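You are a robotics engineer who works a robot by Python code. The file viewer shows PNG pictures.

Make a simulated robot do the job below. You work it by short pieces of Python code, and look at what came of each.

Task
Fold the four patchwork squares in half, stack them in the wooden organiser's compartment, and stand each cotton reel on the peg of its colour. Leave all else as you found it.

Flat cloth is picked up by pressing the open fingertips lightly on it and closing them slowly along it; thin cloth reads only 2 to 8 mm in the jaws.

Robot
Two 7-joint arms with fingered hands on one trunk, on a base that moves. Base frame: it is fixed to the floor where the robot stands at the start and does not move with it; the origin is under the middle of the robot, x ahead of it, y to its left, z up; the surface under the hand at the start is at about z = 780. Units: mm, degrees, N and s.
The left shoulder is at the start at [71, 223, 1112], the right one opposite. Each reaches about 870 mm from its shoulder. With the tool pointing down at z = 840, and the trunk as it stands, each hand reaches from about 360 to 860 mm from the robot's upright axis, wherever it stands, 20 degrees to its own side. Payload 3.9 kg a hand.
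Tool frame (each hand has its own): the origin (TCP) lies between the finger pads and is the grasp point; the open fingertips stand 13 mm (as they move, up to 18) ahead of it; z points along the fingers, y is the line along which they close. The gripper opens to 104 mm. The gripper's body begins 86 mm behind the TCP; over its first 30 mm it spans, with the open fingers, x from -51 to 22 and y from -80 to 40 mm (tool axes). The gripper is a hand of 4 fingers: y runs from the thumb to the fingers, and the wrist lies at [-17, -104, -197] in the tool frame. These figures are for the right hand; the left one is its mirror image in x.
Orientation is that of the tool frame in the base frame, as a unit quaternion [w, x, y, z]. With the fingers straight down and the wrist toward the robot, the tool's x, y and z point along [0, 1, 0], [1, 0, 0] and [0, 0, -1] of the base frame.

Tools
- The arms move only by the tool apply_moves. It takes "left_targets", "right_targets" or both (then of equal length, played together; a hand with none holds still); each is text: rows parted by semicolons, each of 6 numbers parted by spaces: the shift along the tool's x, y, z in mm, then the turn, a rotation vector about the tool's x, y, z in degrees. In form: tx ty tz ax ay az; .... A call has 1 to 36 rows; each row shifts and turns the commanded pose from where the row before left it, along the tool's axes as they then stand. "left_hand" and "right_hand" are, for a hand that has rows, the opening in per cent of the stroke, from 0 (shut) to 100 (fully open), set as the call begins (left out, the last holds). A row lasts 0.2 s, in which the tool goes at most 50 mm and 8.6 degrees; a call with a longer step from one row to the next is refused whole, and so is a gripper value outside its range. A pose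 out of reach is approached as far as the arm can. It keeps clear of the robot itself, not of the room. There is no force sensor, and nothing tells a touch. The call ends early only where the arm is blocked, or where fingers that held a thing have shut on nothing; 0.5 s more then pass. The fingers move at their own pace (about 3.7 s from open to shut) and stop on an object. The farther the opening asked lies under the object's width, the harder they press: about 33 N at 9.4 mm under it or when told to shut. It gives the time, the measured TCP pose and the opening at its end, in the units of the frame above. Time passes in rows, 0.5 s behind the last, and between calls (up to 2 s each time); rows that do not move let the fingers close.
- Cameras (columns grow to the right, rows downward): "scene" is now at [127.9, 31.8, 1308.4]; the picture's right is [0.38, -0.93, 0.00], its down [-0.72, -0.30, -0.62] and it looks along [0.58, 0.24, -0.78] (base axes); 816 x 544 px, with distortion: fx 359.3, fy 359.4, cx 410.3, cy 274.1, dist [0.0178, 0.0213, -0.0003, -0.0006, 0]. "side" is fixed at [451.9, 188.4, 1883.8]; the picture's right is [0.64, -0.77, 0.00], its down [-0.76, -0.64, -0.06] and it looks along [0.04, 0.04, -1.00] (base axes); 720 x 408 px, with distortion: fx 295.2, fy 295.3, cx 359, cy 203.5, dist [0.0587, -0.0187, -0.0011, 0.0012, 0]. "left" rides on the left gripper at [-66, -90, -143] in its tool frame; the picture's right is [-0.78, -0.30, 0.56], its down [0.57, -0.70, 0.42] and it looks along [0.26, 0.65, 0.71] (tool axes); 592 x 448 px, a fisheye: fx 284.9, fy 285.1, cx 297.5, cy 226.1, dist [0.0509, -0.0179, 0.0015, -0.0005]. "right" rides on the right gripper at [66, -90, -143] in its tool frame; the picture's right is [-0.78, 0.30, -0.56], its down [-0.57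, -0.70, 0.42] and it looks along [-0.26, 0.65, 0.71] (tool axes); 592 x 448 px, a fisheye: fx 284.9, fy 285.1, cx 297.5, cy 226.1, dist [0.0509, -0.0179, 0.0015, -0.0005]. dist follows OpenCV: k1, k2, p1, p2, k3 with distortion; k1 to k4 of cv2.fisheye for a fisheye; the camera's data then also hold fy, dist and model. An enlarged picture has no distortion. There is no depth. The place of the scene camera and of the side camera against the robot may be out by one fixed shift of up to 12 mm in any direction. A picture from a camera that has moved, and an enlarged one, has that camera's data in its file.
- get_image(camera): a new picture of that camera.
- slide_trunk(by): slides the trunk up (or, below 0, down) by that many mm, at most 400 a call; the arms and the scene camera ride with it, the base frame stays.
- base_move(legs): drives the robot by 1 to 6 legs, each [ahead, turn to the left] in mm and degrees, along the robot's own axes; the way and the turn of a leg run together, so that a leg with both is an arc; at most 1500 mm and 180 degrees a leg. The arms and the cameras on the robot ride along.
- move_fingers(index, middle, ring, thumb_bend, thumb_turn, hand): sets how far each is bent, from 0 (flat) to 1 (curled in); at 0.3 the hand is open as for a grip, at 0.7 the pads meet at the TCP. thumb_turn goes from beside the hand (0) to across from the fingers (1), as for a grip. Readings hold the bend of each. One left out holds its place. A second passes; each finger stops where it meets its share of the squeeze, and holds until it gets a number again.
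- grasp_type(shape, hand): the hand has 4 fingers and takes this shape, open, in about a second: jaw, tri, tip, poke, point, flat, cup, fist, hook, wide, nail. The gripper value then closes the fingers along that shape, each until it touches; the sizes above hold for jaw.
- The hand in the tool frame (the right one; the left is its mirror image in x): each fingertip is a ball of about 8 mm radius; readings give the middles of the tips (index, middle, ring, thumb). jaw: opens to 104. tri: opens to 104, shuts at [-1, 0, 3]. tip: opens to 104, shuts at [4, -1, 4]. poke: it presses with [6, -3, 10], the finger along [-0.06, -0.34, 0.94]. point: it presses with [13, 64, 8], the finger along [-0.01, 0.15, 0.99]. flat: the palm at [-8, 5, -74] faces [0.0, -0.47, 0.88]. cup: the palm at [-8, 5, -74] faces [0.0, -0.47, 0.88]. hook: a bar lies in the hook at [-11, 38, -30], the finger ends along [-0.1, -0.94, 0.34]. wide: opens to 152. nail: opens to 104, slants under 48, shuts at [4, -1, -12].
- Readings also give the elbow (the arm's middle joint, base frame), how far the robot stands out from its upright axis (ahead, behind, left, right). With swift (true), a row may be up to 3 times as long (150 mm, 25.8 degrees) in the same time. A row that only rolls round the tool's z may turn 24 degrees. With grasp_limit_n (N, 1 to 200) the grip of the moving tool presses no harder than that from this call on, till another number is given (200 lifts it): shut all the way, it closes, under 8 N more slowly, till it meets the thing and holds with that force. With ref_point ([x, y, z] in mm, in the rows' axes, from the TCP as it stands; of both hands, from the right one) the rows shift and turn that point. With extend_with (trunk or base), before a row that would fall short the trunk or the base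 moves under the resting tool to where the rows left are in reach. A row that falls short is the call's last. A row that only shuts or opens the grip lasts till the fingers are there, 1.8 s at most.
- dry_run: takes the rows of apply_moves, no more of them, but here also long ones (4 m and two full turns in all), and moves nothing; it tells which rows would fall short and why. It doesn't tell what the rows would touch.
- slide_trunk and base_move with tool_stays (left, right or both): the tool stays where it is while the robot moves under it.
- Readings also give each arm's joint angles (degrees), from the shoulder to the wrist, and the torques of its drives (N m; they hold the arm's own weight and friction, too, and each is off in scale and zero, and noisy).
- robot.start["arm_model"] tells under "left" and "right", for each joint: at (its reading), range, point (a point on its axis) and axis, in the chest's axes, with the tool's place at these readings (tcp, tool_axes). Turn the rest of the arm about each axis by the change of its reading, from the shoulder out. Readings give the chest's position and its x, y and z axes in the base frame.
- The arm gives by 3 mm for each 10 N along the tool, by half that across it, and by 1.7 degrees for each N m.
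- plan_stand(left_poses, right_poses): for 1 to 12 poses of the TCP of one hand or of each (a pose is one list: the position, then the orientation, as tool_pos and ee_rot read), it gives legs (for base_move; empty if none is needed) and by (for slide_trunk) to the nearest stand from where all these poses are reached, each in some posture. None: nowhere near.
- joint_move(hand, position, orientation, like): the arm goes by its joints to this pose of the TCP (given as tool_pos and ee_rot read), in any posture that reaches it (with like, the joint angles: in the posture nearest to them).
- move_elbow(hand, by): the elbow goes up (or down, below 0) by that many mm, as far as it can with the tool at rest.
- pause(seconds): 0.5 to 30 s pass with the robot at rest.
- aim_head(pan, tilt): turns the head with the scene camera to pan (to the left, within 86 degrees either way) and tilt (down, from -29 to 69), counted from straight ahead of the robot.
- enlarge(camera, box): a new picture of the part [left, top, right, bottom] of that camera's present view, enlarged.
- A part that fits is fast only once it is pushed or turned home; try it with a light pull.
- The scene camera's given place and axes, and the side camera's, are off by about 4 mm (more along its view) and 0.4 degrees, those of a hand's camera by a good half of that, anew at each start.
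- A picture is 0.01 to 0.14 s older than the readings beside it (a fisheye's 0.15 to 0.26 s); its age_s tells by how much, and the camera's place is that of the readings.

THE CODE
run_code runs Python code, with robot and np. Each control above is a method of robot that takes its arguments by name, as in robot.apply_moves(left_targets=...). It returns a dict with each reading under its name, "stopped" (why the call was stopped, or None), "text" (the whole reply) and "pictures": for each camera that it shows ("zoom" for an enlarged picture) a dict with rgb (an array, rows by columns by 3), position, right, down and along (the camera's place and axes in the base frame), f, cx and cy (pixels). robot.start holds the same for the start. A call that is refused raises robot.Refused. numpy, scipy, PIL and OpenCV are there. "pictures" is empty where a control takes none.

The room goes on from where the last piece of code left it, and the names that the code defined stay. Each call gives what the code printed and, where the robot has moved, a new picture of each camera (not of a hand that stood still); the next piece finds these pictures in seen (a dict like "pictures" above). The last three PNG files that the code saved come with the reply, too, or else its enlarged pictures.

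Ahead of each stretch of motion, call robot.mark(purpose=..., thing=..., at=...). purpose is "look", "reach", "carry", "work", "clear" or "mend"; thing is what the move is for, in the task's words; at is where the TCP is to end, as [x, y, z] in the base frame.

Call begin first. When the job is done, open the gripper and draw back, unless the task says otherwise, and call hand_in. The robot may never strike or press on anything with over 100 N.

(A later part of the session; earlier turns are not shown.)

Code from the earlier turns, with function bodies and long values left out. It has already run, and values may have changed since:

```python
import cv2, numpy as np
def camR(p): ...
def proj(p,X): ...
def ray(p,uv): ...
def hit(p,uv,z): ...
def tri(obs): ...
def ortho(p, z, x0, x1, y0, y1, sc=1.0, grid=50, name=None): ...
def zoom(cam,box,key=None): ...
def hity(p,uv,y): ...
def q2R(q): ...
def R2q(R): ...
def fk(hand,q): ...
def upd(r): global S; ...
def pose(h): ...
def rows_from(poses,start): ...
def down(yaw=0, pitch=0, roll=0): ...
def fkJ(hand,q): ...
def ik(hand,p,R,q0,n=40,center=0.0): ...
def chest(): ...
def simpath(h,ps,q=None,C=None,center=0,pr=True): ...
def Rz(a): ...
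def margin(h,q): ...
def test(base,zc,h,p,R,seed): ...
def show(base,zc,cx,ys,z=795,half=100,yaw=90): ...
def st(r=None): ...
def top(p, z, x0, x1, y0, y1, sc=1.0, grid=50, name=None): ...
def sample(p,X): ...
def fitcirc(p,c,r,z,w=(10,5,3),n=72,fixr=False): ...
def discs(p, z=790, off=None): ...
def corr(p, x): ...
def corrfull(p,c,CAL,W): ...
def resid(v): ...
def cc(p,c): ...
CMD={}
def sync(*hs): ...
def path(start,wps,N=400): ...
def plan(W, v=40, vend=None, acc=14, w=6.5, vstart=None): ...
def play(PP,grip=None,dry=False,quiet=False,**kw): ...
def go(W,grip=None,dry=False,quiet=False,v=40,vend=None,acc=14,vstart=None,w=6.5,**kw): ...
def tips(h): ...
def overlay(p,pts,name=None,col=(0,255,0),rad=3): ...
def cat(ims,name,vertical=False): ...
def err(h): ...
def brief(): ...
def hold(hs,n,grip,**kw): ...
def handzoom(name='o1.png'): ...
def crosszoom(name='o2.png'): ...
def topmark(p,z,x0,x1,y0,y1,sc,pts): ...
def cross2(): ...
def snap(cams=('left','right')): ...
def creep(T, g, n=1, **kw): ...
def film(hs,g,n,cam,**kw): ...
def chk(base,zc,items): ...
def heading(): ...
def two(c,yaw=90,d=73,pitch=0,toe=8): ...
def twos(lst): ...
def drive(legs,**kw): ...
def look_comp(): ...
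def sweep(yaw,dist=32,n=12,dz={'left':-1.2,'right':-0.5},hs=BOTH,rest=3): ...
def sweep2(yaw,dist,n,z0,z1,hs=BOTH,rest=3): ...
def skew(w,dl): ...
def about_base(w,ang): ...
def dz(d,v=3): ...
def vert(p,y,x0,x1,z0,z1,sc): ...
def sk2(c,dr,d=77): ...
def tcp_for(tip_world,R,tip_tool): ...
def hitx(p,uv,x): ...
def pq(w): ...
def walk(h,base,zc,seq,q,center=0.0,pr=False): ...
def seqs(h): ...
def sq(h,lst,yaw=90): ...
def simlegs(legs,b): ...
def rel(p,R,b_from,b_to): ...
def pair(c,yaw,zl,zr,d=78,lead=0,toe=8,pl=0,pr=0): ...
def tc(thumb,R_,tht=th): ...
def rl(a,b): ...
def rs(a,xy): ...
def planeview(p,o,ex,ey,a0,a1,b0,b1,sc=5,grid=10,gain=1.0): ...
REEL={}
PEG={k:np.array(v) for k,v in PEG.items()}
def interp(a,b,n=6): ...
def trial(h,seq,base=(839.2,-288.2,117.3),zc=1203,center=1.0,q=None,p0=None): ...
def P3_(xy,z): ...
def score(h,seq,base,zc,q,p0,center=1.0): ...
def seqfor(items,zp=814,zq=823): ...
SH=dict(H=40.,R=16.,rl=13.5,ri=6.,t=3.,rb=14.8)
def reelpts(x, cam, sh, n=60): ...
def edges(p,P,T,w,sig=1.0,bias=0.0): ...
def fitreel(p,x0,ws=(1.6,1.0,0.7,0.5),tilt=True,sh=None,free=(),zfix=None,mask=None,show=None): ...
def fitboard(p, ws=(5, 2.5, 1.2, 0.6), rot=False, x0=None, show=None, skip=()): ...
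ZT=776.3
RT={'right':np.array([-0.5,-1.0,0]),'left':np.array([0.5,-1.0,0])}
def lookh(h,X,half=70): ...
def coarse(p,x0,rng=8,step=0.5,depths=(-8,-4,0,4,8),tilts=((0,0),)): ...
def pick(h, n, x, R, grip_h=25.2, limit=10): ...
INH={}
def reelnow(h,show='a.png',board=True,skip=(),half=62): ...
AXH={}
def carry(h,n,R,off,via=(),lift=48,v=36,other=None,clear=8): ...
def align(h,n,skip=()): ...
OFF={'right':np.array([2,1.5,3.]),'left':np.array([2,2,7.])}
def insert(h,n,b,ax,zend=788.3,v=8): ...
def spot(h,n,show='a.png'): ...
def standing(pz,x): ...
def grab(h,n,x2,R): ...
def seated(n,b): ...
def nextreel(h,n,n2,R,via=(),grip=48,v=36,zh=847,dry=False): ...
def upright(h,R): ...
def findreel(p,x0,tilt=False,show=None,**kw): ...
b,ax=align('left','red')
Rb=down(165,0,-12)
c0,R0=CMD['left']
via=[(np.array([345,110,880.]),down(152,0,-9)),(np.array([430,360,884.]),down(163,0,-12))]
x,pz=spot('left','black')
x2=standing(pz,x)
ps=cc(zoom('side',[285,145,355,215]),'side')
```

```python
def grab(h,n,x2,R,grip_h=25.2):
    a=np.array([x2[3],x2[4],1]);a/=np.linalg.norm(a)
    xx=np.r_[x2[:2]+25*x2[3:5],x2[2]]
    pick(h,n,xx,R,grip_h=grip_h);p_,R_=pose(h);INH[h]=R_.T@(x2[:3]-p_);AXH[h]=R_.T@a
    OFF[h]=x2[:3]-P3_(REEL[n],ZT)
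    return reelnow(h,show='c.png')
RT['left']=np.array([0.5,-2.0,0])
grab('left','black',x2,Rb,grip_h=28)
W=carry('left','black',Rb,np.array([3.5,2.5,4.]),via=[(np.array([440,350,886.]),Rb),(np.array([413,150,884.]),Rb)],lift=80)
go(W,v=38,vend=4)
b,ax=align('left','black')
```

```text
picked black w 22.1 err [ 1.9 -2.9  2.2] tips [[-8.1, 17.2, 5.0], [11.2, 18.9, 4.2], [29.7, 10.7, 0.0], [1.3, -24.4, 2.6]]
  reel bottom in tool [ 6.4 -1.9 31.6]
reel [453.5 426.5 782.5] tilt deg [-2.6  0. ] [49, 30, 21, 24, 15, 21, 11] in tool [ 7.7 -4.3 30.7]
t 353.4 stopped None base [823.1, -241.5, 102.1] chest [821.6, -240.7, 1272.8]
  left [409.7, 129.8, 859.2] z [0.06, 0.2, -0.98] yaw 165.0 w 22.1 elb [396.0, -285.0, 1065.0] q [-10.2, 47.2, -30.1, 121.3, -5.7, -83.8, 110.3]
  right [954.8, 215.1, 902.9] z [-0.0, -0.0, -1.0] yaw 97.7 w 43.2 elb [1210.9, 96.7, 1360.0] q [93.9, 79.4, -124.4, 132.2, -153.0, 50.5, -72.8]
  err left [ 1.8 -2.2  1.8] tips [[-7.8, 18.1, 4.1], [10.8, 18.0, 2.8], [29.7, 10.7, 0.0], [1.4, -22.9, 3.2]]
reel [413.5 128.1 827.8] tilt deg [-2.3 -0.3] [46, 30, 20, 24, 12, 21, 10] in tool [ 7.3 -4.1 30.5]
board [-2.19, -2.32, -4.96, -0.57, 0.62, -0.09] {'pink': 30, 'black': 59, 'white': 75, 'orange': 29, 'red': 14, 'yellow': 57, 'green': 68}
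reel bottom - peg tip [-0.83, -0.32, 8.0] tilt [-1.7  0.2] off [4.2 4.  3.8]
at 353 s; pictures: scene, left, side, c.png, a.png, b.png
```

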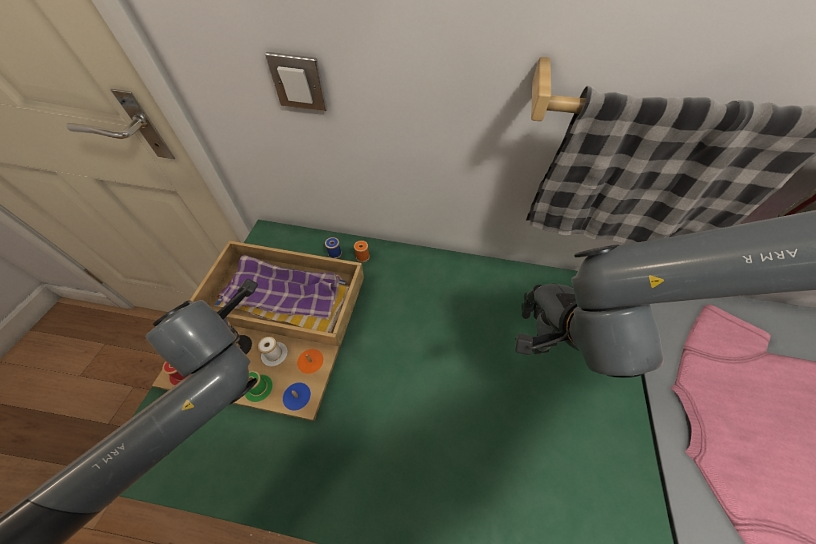

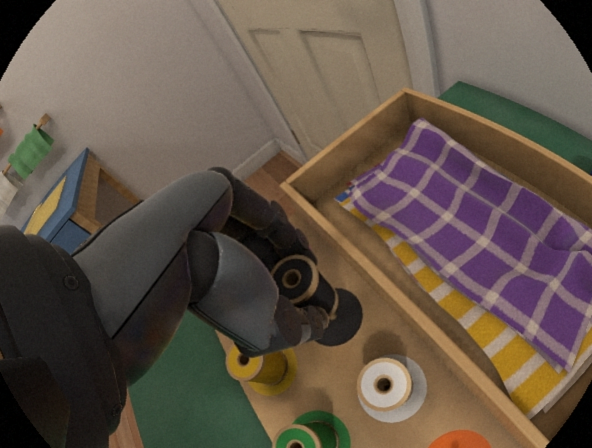

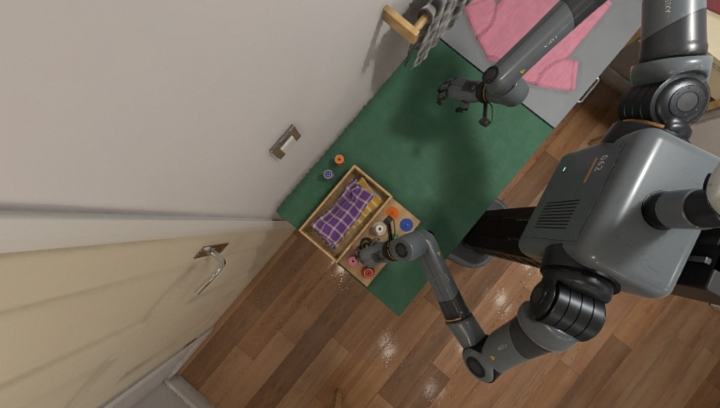

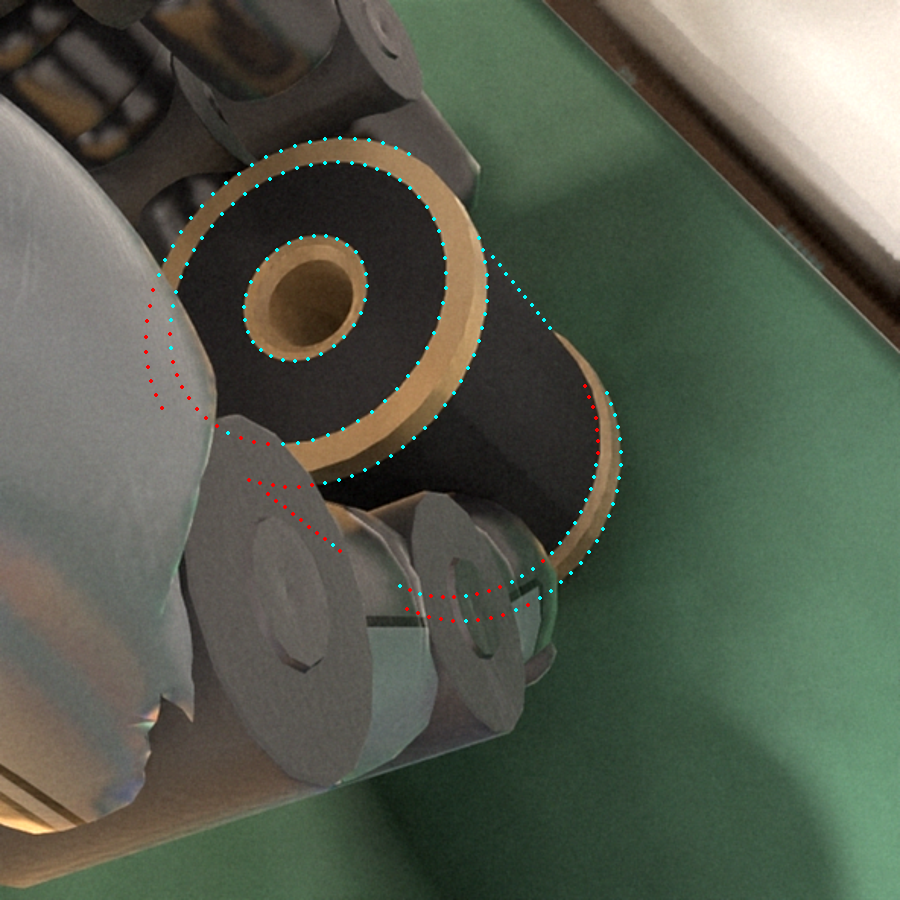

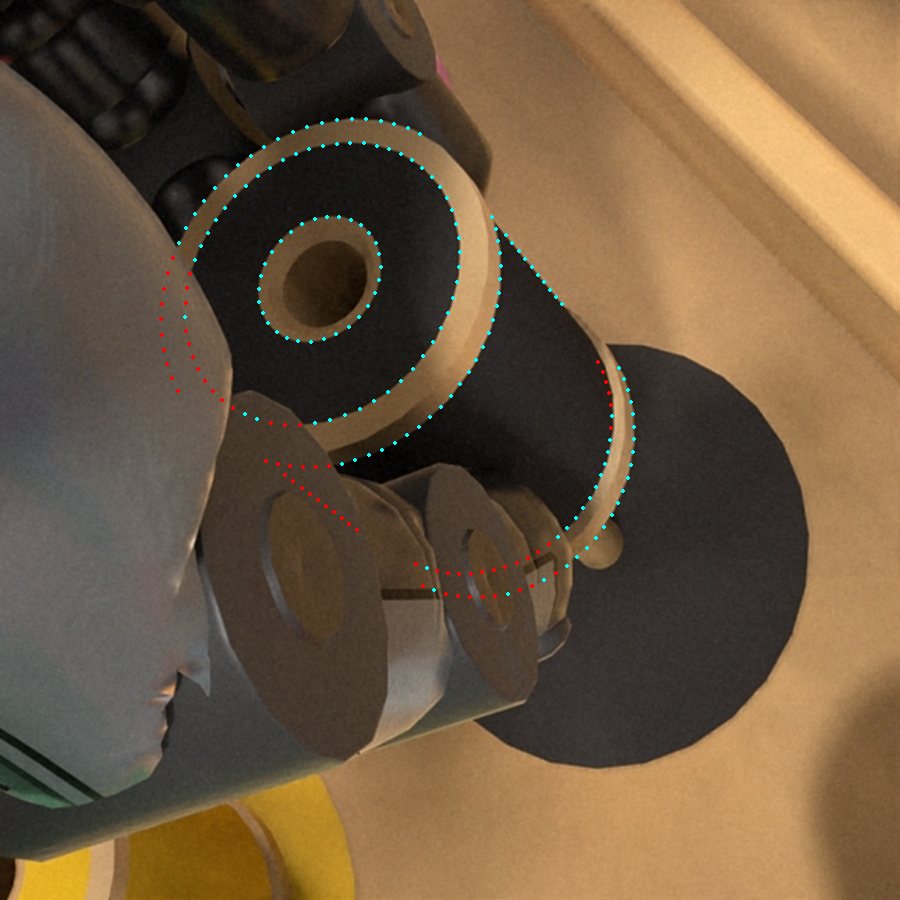

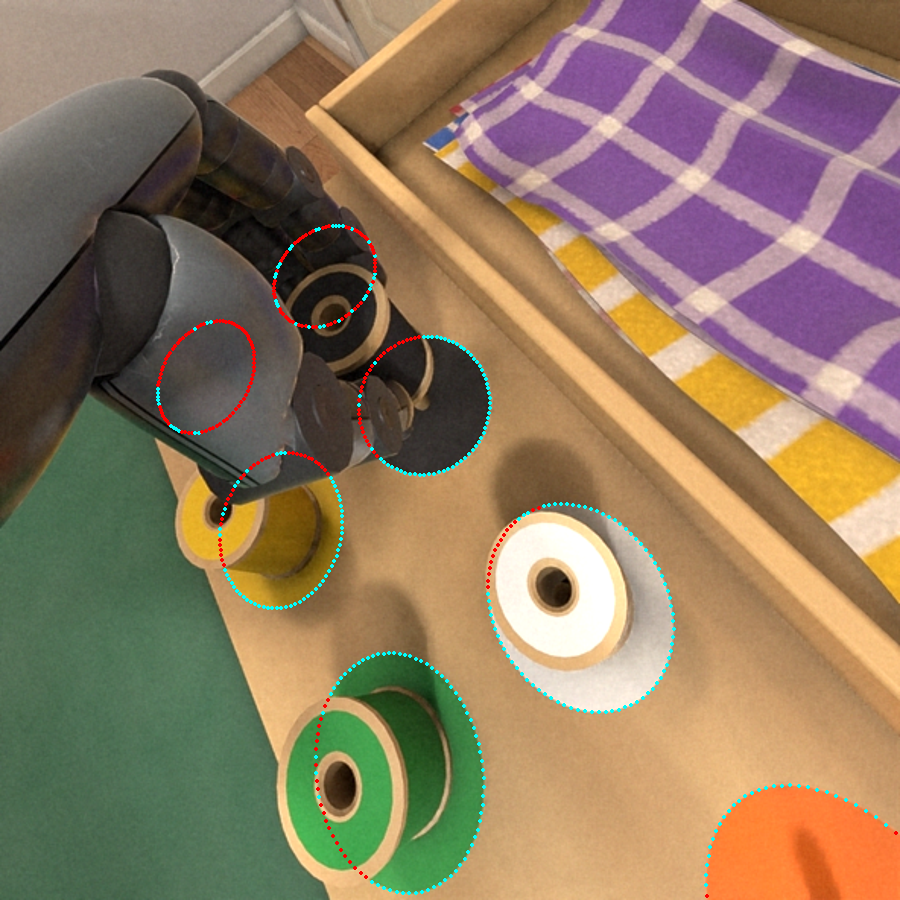

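```python
insert('left','black',b,ax)
b,ax=align('left','black');print(seated('black',b))
def nextreel(h,n,n2,R,via=(),grip=48,v=36,zh=847,rel=40):
    robot.mark(purpose='clear',thing=n+' cotton reel',at=[float(t) for t in CMD[h][0]+[0,0,45]])
    hold([h],1,{h:rel})
    c0,R0=CMD[h];hov=P3_(REEL[n2],zh)+OFF[h]-R@RT[h]-err(h)
    robot.mark(purpose='reach',thing=n2+' cotton reel',at=[float(t) for t in hov-[0,0,42]])
    go({h:[(c0+[0,0,42],R0)]+list(via)+[(hov,R)]},grip={h:grip},v=v)
Ru=down(142,0,-3);c0,R0=CMD['left']
via=[(np.array([425,175,882.]),down(162,0,-11)),(np.array([502,350,882.]),down(145,0,-4))]
for yq in (120,114):
    go({'left':[(c0+[0,0,42],R0)]+via+[(P3_(REEL['blue'],854),Ru),(P3_(REEL['blue'],812),Ru),(P3_(REEL['blue'],880),Ru),(np.array([552,120,880.]),down(yq+3,0,-3)),(P3_(PEG['blue'],858),down(yq,0,-3)),(P3_(PEG['blue'],820),down(yq,0,-3)),(P3_(PEG['blue'],865),down(yq,0,-3))]},dry=True)
```

```text
err before [ 1.8 -2.2  1.8] after [ 2.2 -2.   1.9] w 22.1 [[-7.8, 18.1, 4.1], [10.8, 18.0, 2.8], [29.7, 10.7, 0.0], [1.4, -22.9, 3.2]]
reel [414.6 128.6 791.8] tilt deg [-0.7 -0.7] [44, 30, 20, 24, 14, 23, 11] in tool [ 7.3 -3.9 31. ]
board [-2.19, -1.8, -2.51, -0.63, 0.65, -0.12] {'pink': 34, 'black': 53, 'white': 66, 'orange': 14, 'red': 15, 'yellow': 49, 'green': 49}
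reel bottom - peg tip [0.26, 0.67, -25.48] tilt [-0. -0.] off [4.3 3.6 1.3]
True
rows 25 every row is in reach
left fingertips at the last pose, as now bent (base frame): [[559.0, 73.0, 863.0], [543.0, 63.0, 863.0], [530.0, 48.0, 865.0], [572.0, 33.0, 863.0]]
rows 25 every row is in reach
left fingertips at the last pose, as now bent (base frame): [[561.0, 73.0, 863.0], [544.0, 65.0, 863.0], [529.0, 51.0, 865.0], [569.0, 32.0, 864.0]]
at 355 s; pictures: scene, left, side, a.png, b.png
```

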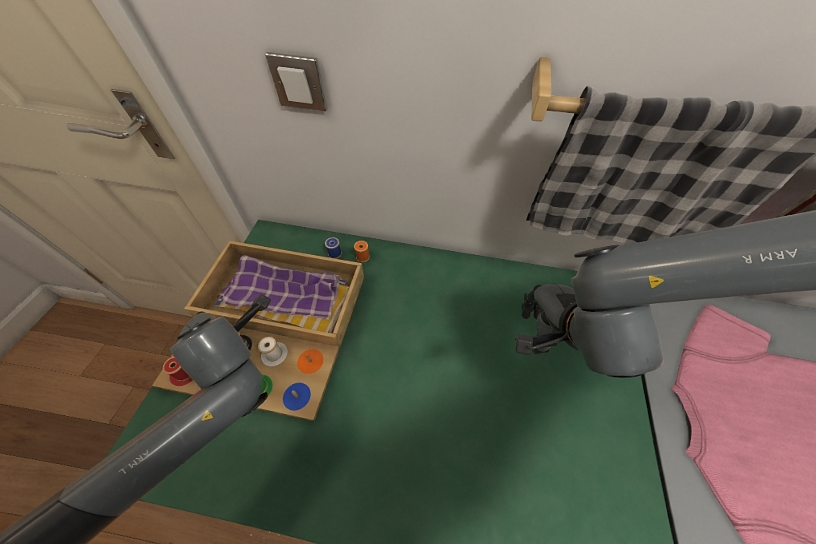

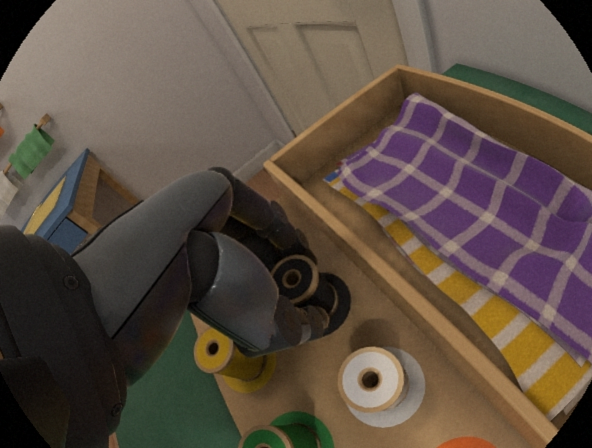

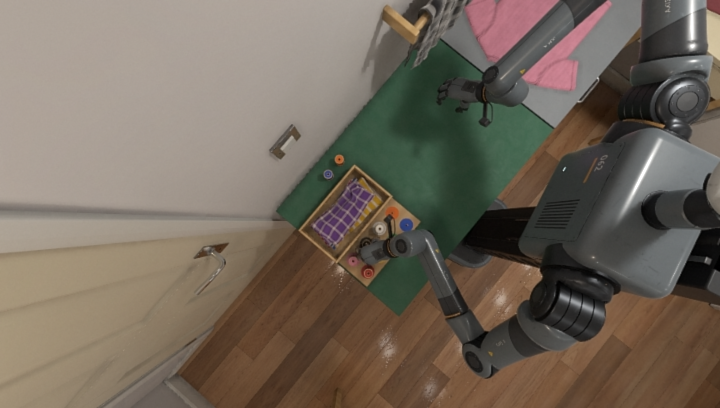

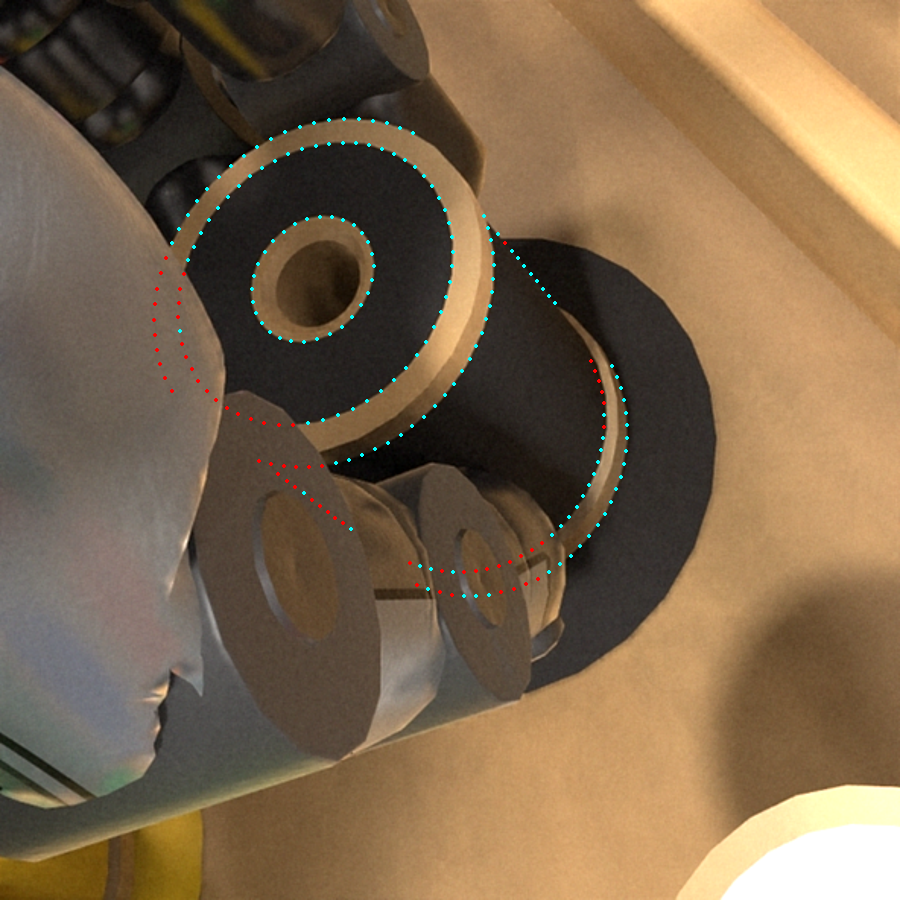

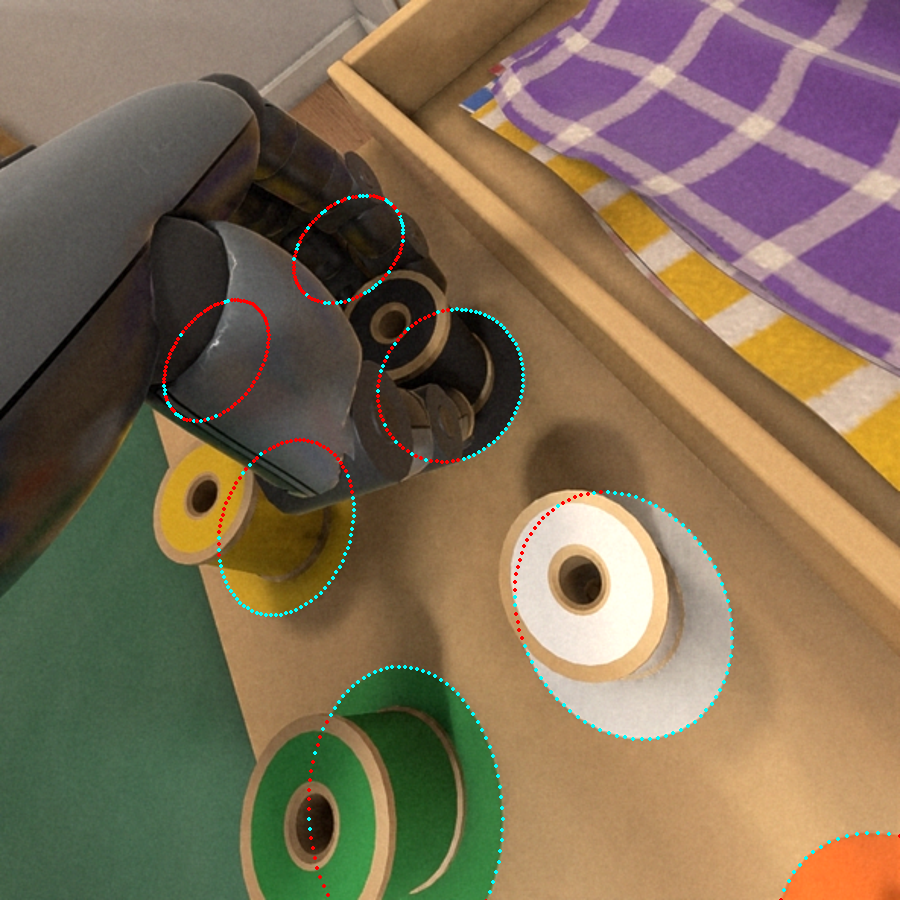

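```python
go({'left':[(c0+[0,0,-2.2],R0)]},v=4,vend=3,quiet=True)
OFF['left']=np.array([4,2,5.])
nextreel('left','black','blue',Ru,via=via,v=40,zh=849,grip=45)
x,pz=spot('left','blue');x2=standing(pz,x)
```

```text
t 359.3 stopped None base [823.1, -241.5, 102.1] chest [821.7, -240.6, 1273.0]
  left [518.0, 397.9, 854.7] z [0.03, 0.04, -1.0] yaw 142.0 w 45.8 elb [483.1, -19.9, 1080.0] q [40.6, 22.0, -48.7, 67.4, 7.7, -75.6, 89.1]
  right [954.8, 215.2, 902.9] z [-0.0, -0.0, -1.0] yaw 97.7 w 43.2 elb [1210.9, 96.7, 1360.0] q [93.9, 79.4, -124.4, 132.1, -153.0, 50.5, -72.8]
  err left [ 2.1 -2.6  2.7] tips [[-9.7, 30.8, 4.6], [10.9, 31.0, 3.3], [32.2, 31.0, 0.2], [-0.4, -32.1, 3.4]]
blue at [517.98, 395.07, 781.47] off [ 2.5 -0.1  5.2] [60, 30, 30, 26, 0, 7, 13]
  in tool [ 6.2 -1.9 73. ]
  with tilt [518.723, 395.217, 781.825, -0.013, -0.004] [60, 30, 30, 26, 17, 25, 12]
at 359 s; pictures: scene, left, side, a.png
```

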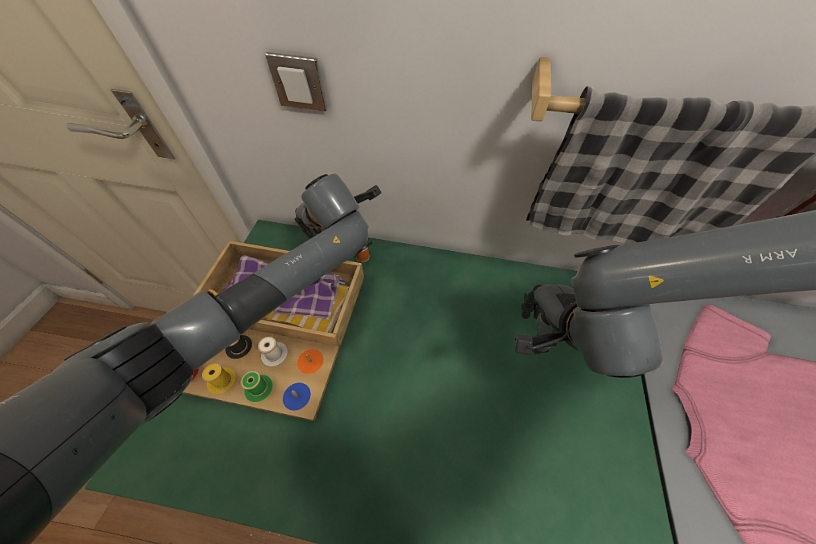

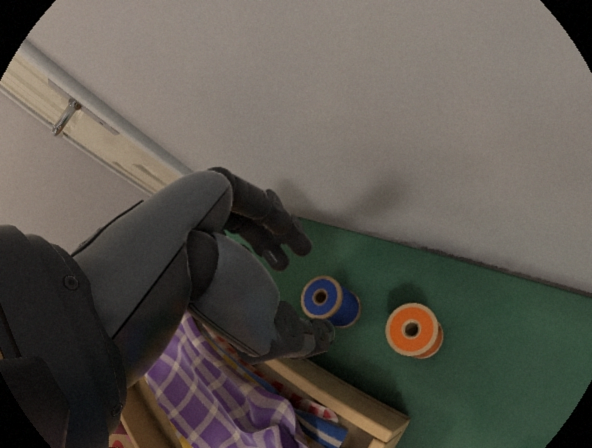

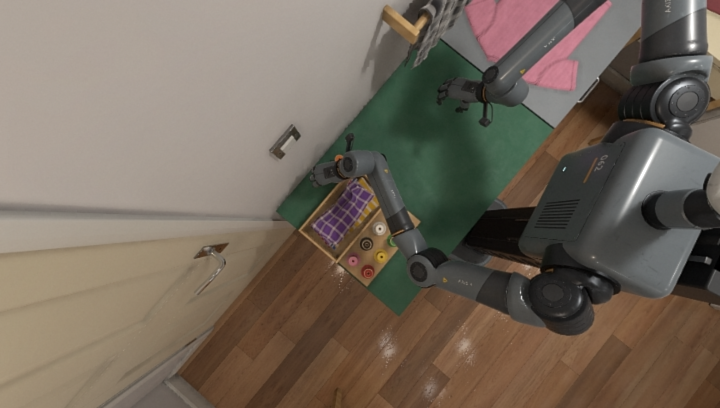

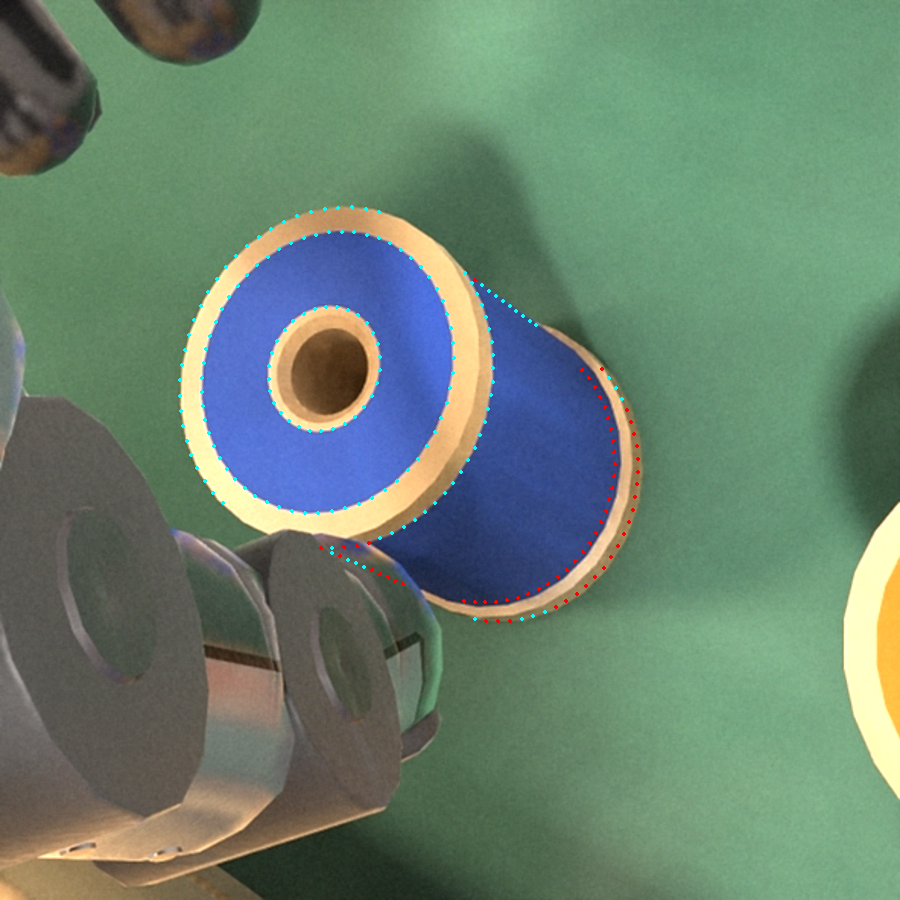

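```python
RT['left']=np.array([1.2,-2.2,0])
grab('left','blue',x2,Ru,grip_h=27)
W=carry('left','blue',down(115,0,-3),np.array([3,2,3.]),via=[(np.array([520,350,888.]),down(140,0,-3)),(np.array([553,130,882.]),down(119,0,-3))],lift=88)
go(W,v=38,vend=4)
b,ax=align('left','blue')
print((tips('left')-OFF['left']).round(1))
```

```text
picked blue w 24.0 err [ 2.5 -1.8  1.9] tips [[-9.3, 20.0, 3.7], [11.2, 17.9, 3.9], [31.6, 12.6, -0.3], [0.3, -22.3, 3.0]]
  reel bottom in tool [ 3.5 -2.4 29.7]
reel [518.5 396.1 782. ] tilt deg [-0.8  0.7] [44, 30, 18, 27, 19, 23, 13] in tool [ 2.7 -1.9 29.6]
t 365.5 stopped None base [823.1, -241.5, 102.1] chest [821.6, -240.7, 1273.1]
  left [561.4, 59.3, 856.4] z [0.05, 0.02, -1.0] yaw 114.8 w 22.7 elb [361.1, -306.0, 1115.1] q [-12.8, 61.1, -51.6, 136.7, -15.4, -69.2, 87.3]
  right [954.8, 215.1, 903.0] z [-0.0, -0.0, -1.0] yaw 97.7 w 43.2 elb [1210.9, 96.7, 1360.0] q [93.9, 79.4, -124.4, 132.1, -153.1, 50.5, -72.8]
  err left [ 2.  -2.5  1.6] tips [[-9.3, 20.0, 3.7], [11.1, 17.3, 3.9], [30.9, 13.0, -0.1], [0.9, -22.8, 2.4]]
reel [560.9  56.6 826.6] tilt deg [-0.7  1.3] [45, 30, 19, 26, 19, 25, 14] in tool [ 3.  -2.2 29.7]
board [2.8, -0.74, -2.19, 0.38, 0.44, 0.16] {'pink': 17, 'black': 7, 'white': 15, 'orange': 87, 'red': 24, 'yellow': 33, 'green': 8, 'blue': 56}
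reel bottom - peg tip [3.53, 0.91, 9.45] tilt [-0.3  0.9] off [-1.3 -0.2  1.1]
[[562.9  81.6 852. ]
 [545.5  70.6 850.8]
 [529.2  58.3 853.8]
 [571.6  38.4 852.9]]
at 366 s; pictures: scene, left, side, c.png, a.png, b.png
```

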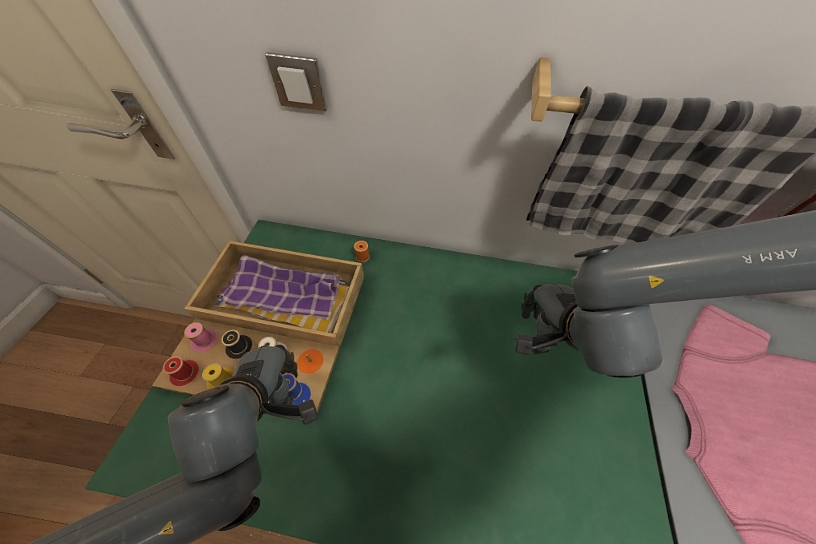

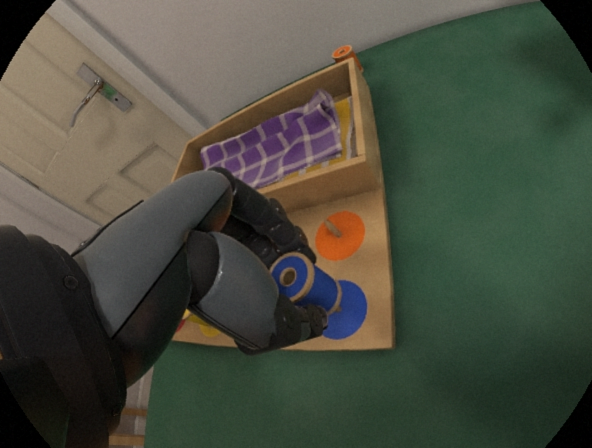

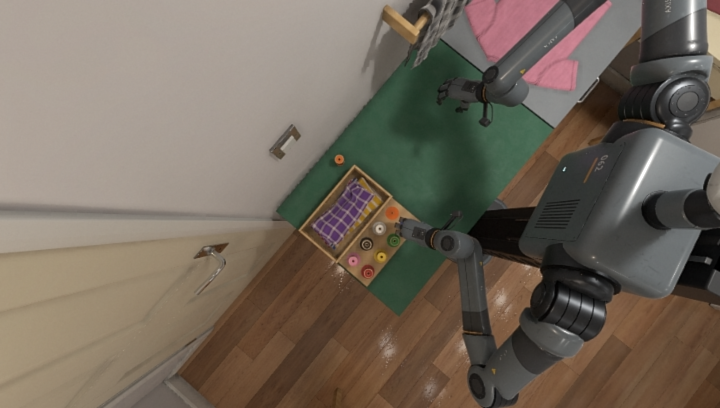

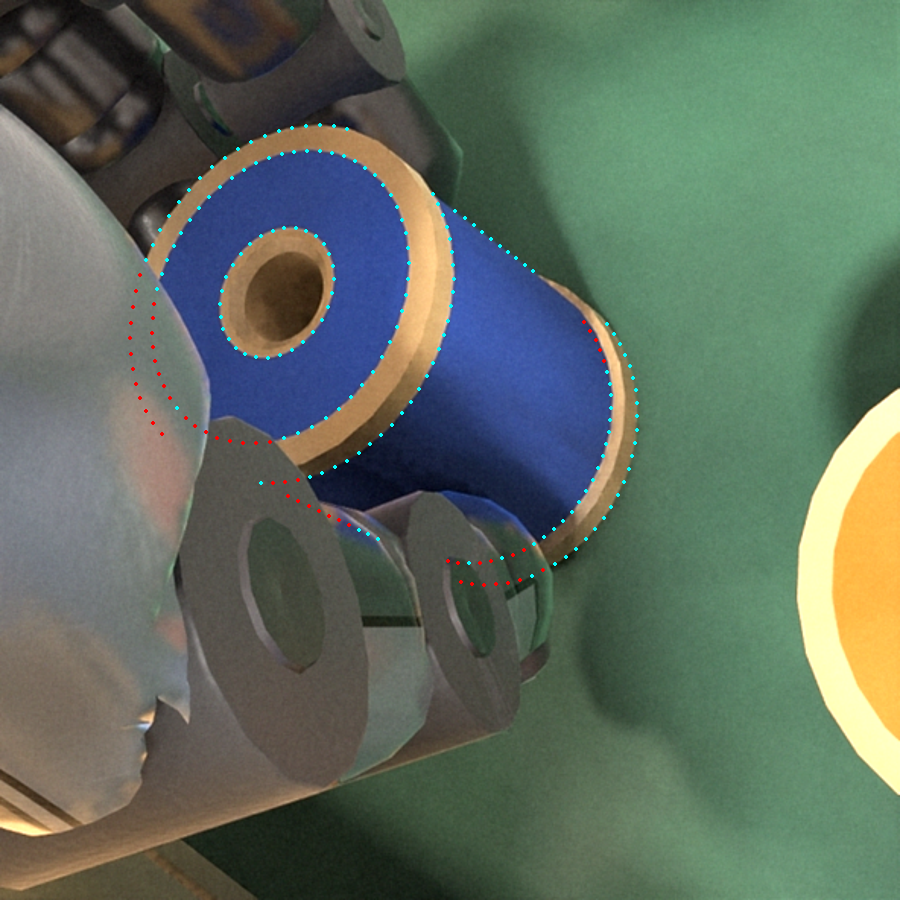

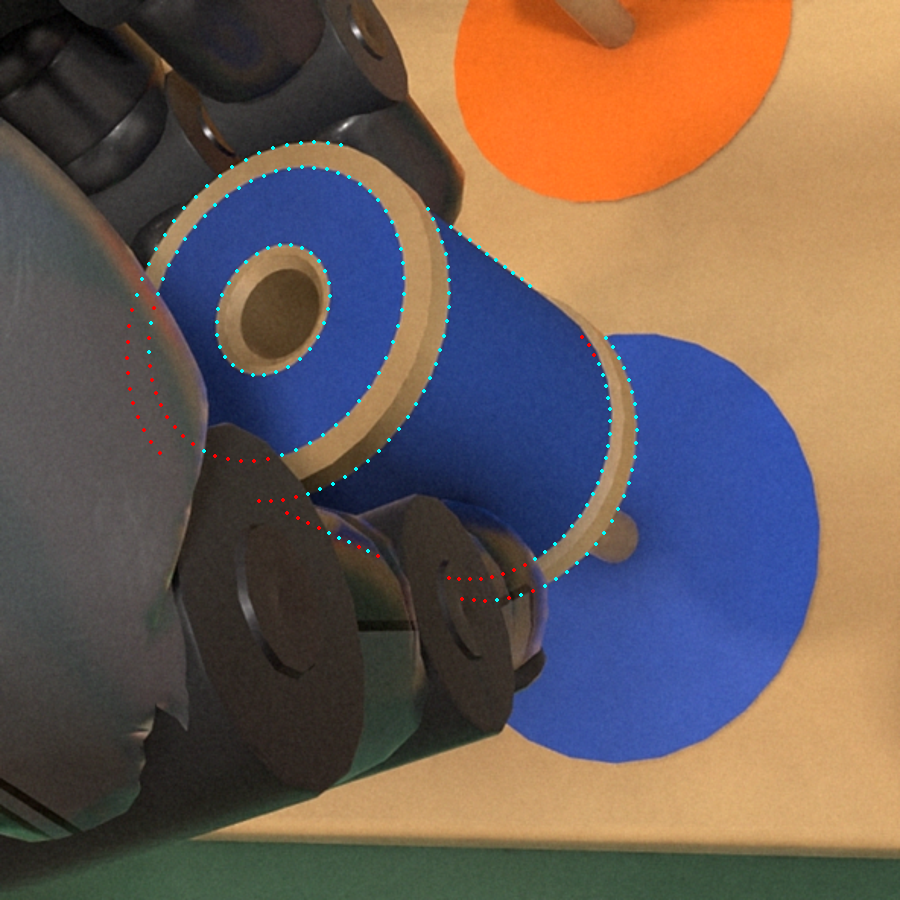

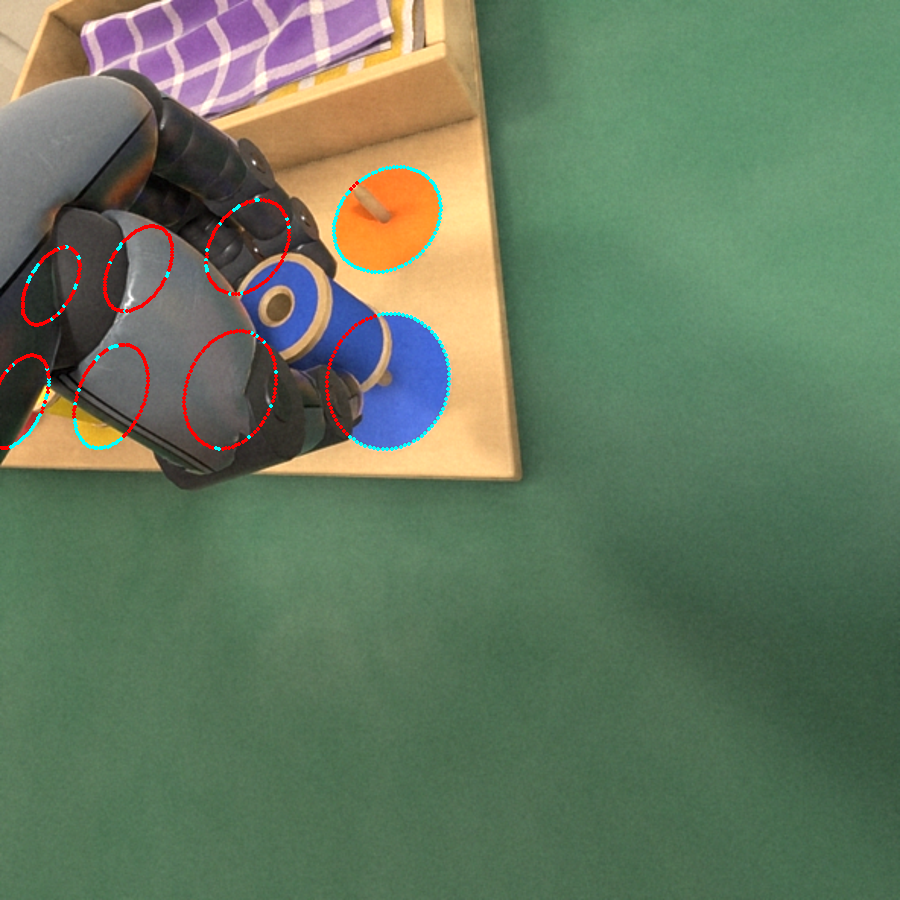

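```python
insert('left','blue',b,ax,zend=787.6)
b,ax=align('left','blue');print(seated('blue',b))
Ro=down(152,0,-14);c0,R0=CMD['left']
via=[(np.array([563,130,882.]),down(122,0,-5)),(np.array([583,350,884.]),down(148,0,-13))]
go({'left':[(c0+[0,0,42],R0)]+via+[(P3_(REEL['orange'],854),Ro),(P3_(REEL['orange'],812),Ro),(P3_(REEL['orange'],880),Ro),(np.array([560,150,882.]),down(163,0,-14)),(P3_(PEG['orange'],858),down(164,0,-14)),(P3_(PEG['orange'],820),down(164,0,-14)),(P3_(PEG['orange'],870),down(164,0,-14))]},dry=True)
```

```text
err before [ 2.  -2.5  1.6] after [ 2.8 -1.6  2.8] w 23.0 [[-9.3, 20.0, 3.7], [11.7, 16.8, 2.9], [30.9, 13.0, -0.1], [0.7, -21.2, 3.1]]
reel [558.3  57.2 790.6] tilt deg [-0.5  0.1] [47, 30, 18, 25, 15, 22, 15] in tool [ 2.7 -1.7 29.1]
board [1.54, -2.59, -3.02, -0.17, 0.22, -0.16] {'pink': 6, 'black': 10, 'white': 7, 'orange': 80, 'red': 3, 'yellow': 27, 'green': 9, 'blue': 53}
reel bottom - peg tip [0.67, -1.47, -28.27] tilt [-0.3  0.3] off [-1.   2.8  2.8]
True
rows 25 every row is in reach
left fingertips at the last pose, as now bent (base frame): [[545.0, 136.0, 870.0], [542.0, 117.0, 866.0], [541.0, 96.0, 864.0], [581.0, 116.0, 869.0]]
at 367 s; pictures: scene, left, side, a.png, b.png
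```

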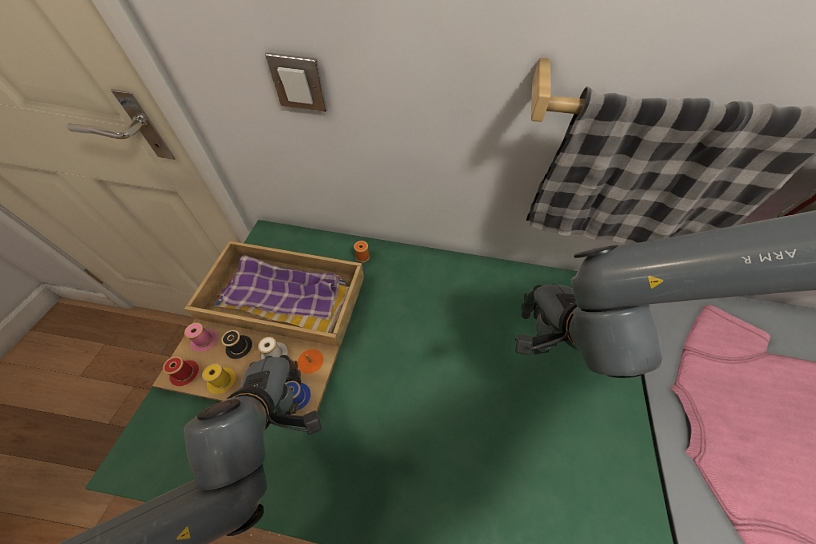

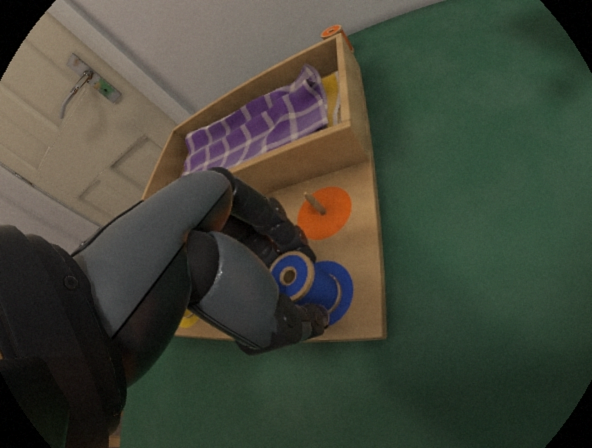

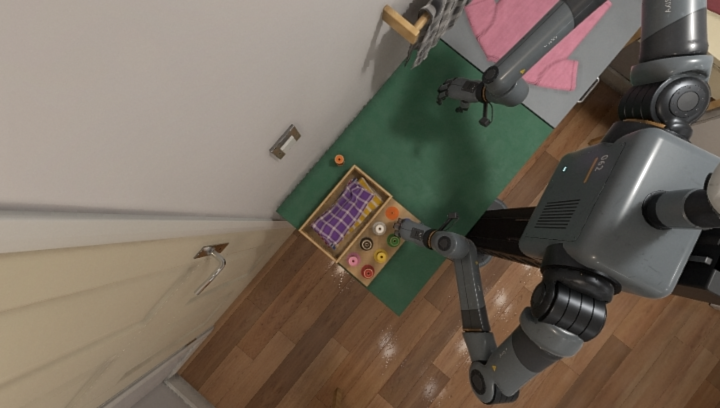

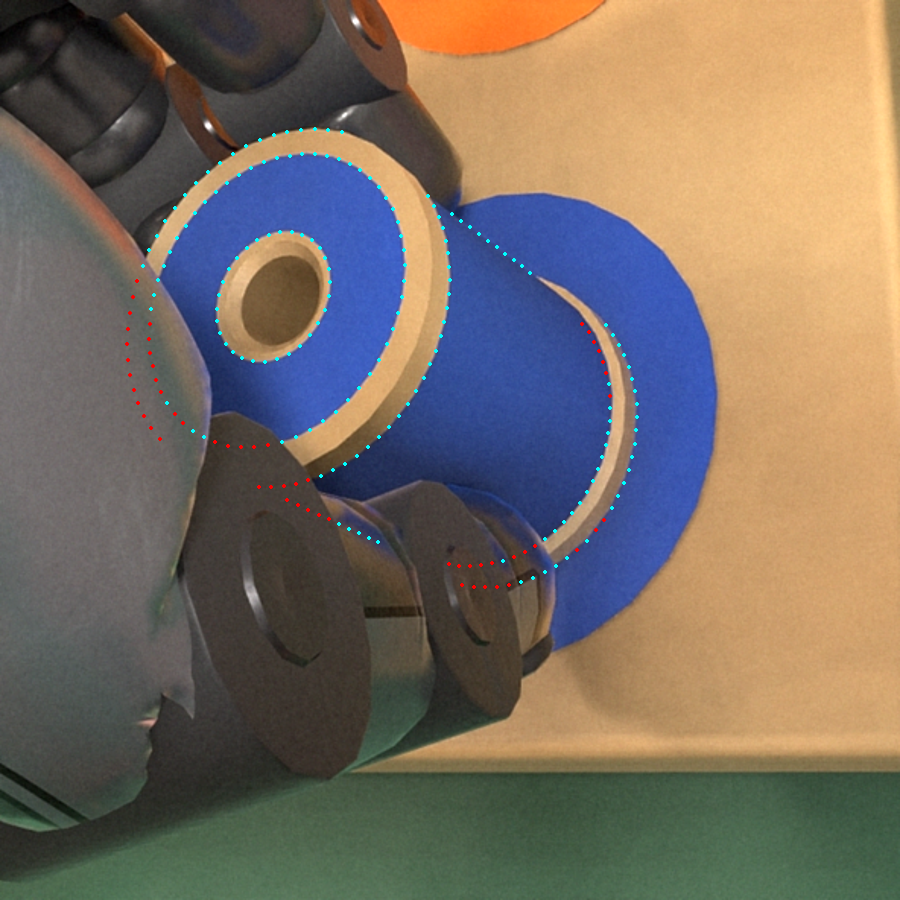

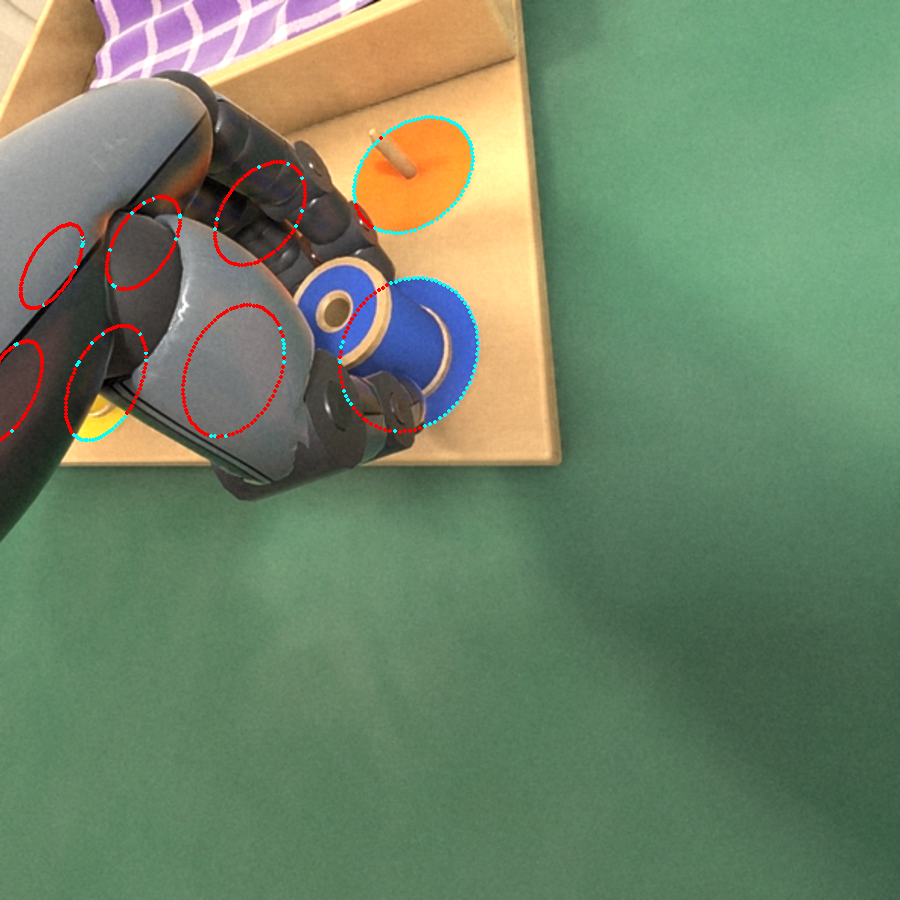

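```python
OFF['left']=np.array([2.5,1,5.]);RT['left']=np.array([0.5,-2.4,0])
nextreel('left','blue','orange',Ro,via=via,v=40,zh=851,grip=45)
x,pz=spot('left','orange');x2=standing(pz,x)
```

```text
t 371.5 stopped None base [823.1, -241.5, 102.1] chest [821.6, -240.7, 1273.0]
  left [584.6, 401.8, 857.6] z [0.12, 0.21, -0.97] yaw 152.0 w 45.8 elb [519.0, -26.0, 1059.7] q [37.5, 14.3, -46.8, 68.4, -1.9, -77.7, 105.3]
  right [954.8, 215.1, 902.9] z [-0.0, -0.0, -1.0] yaw 97.7 w 43.2 elb [1211.2, 97.0, 1360.0] q [93.9, 79.4, -124.4, 132.2, -153.0, 50.5, -72.8]
  err left [ 2.  -2.5  2.9] tips [[-10.2, 31.0, 4.1], [10.5, 31.2, 4.0], [31.6, 31.5, -0.2], [-0.2, -32.7, 4.0]]
orange at [586.29, 400.02, 781.18] off [2.5 0.5 4.9] [56, 30, 30, 21, 5, 8, 11]
  in tool [19.3 -2.2 74. ]
  with tilt [587.17, 400.113, 781.701, -0.015, -0.003] [57, 30, 30, 22, 7, 20, 11]
at 372 s; pictures: scene, left, side, a.png
```

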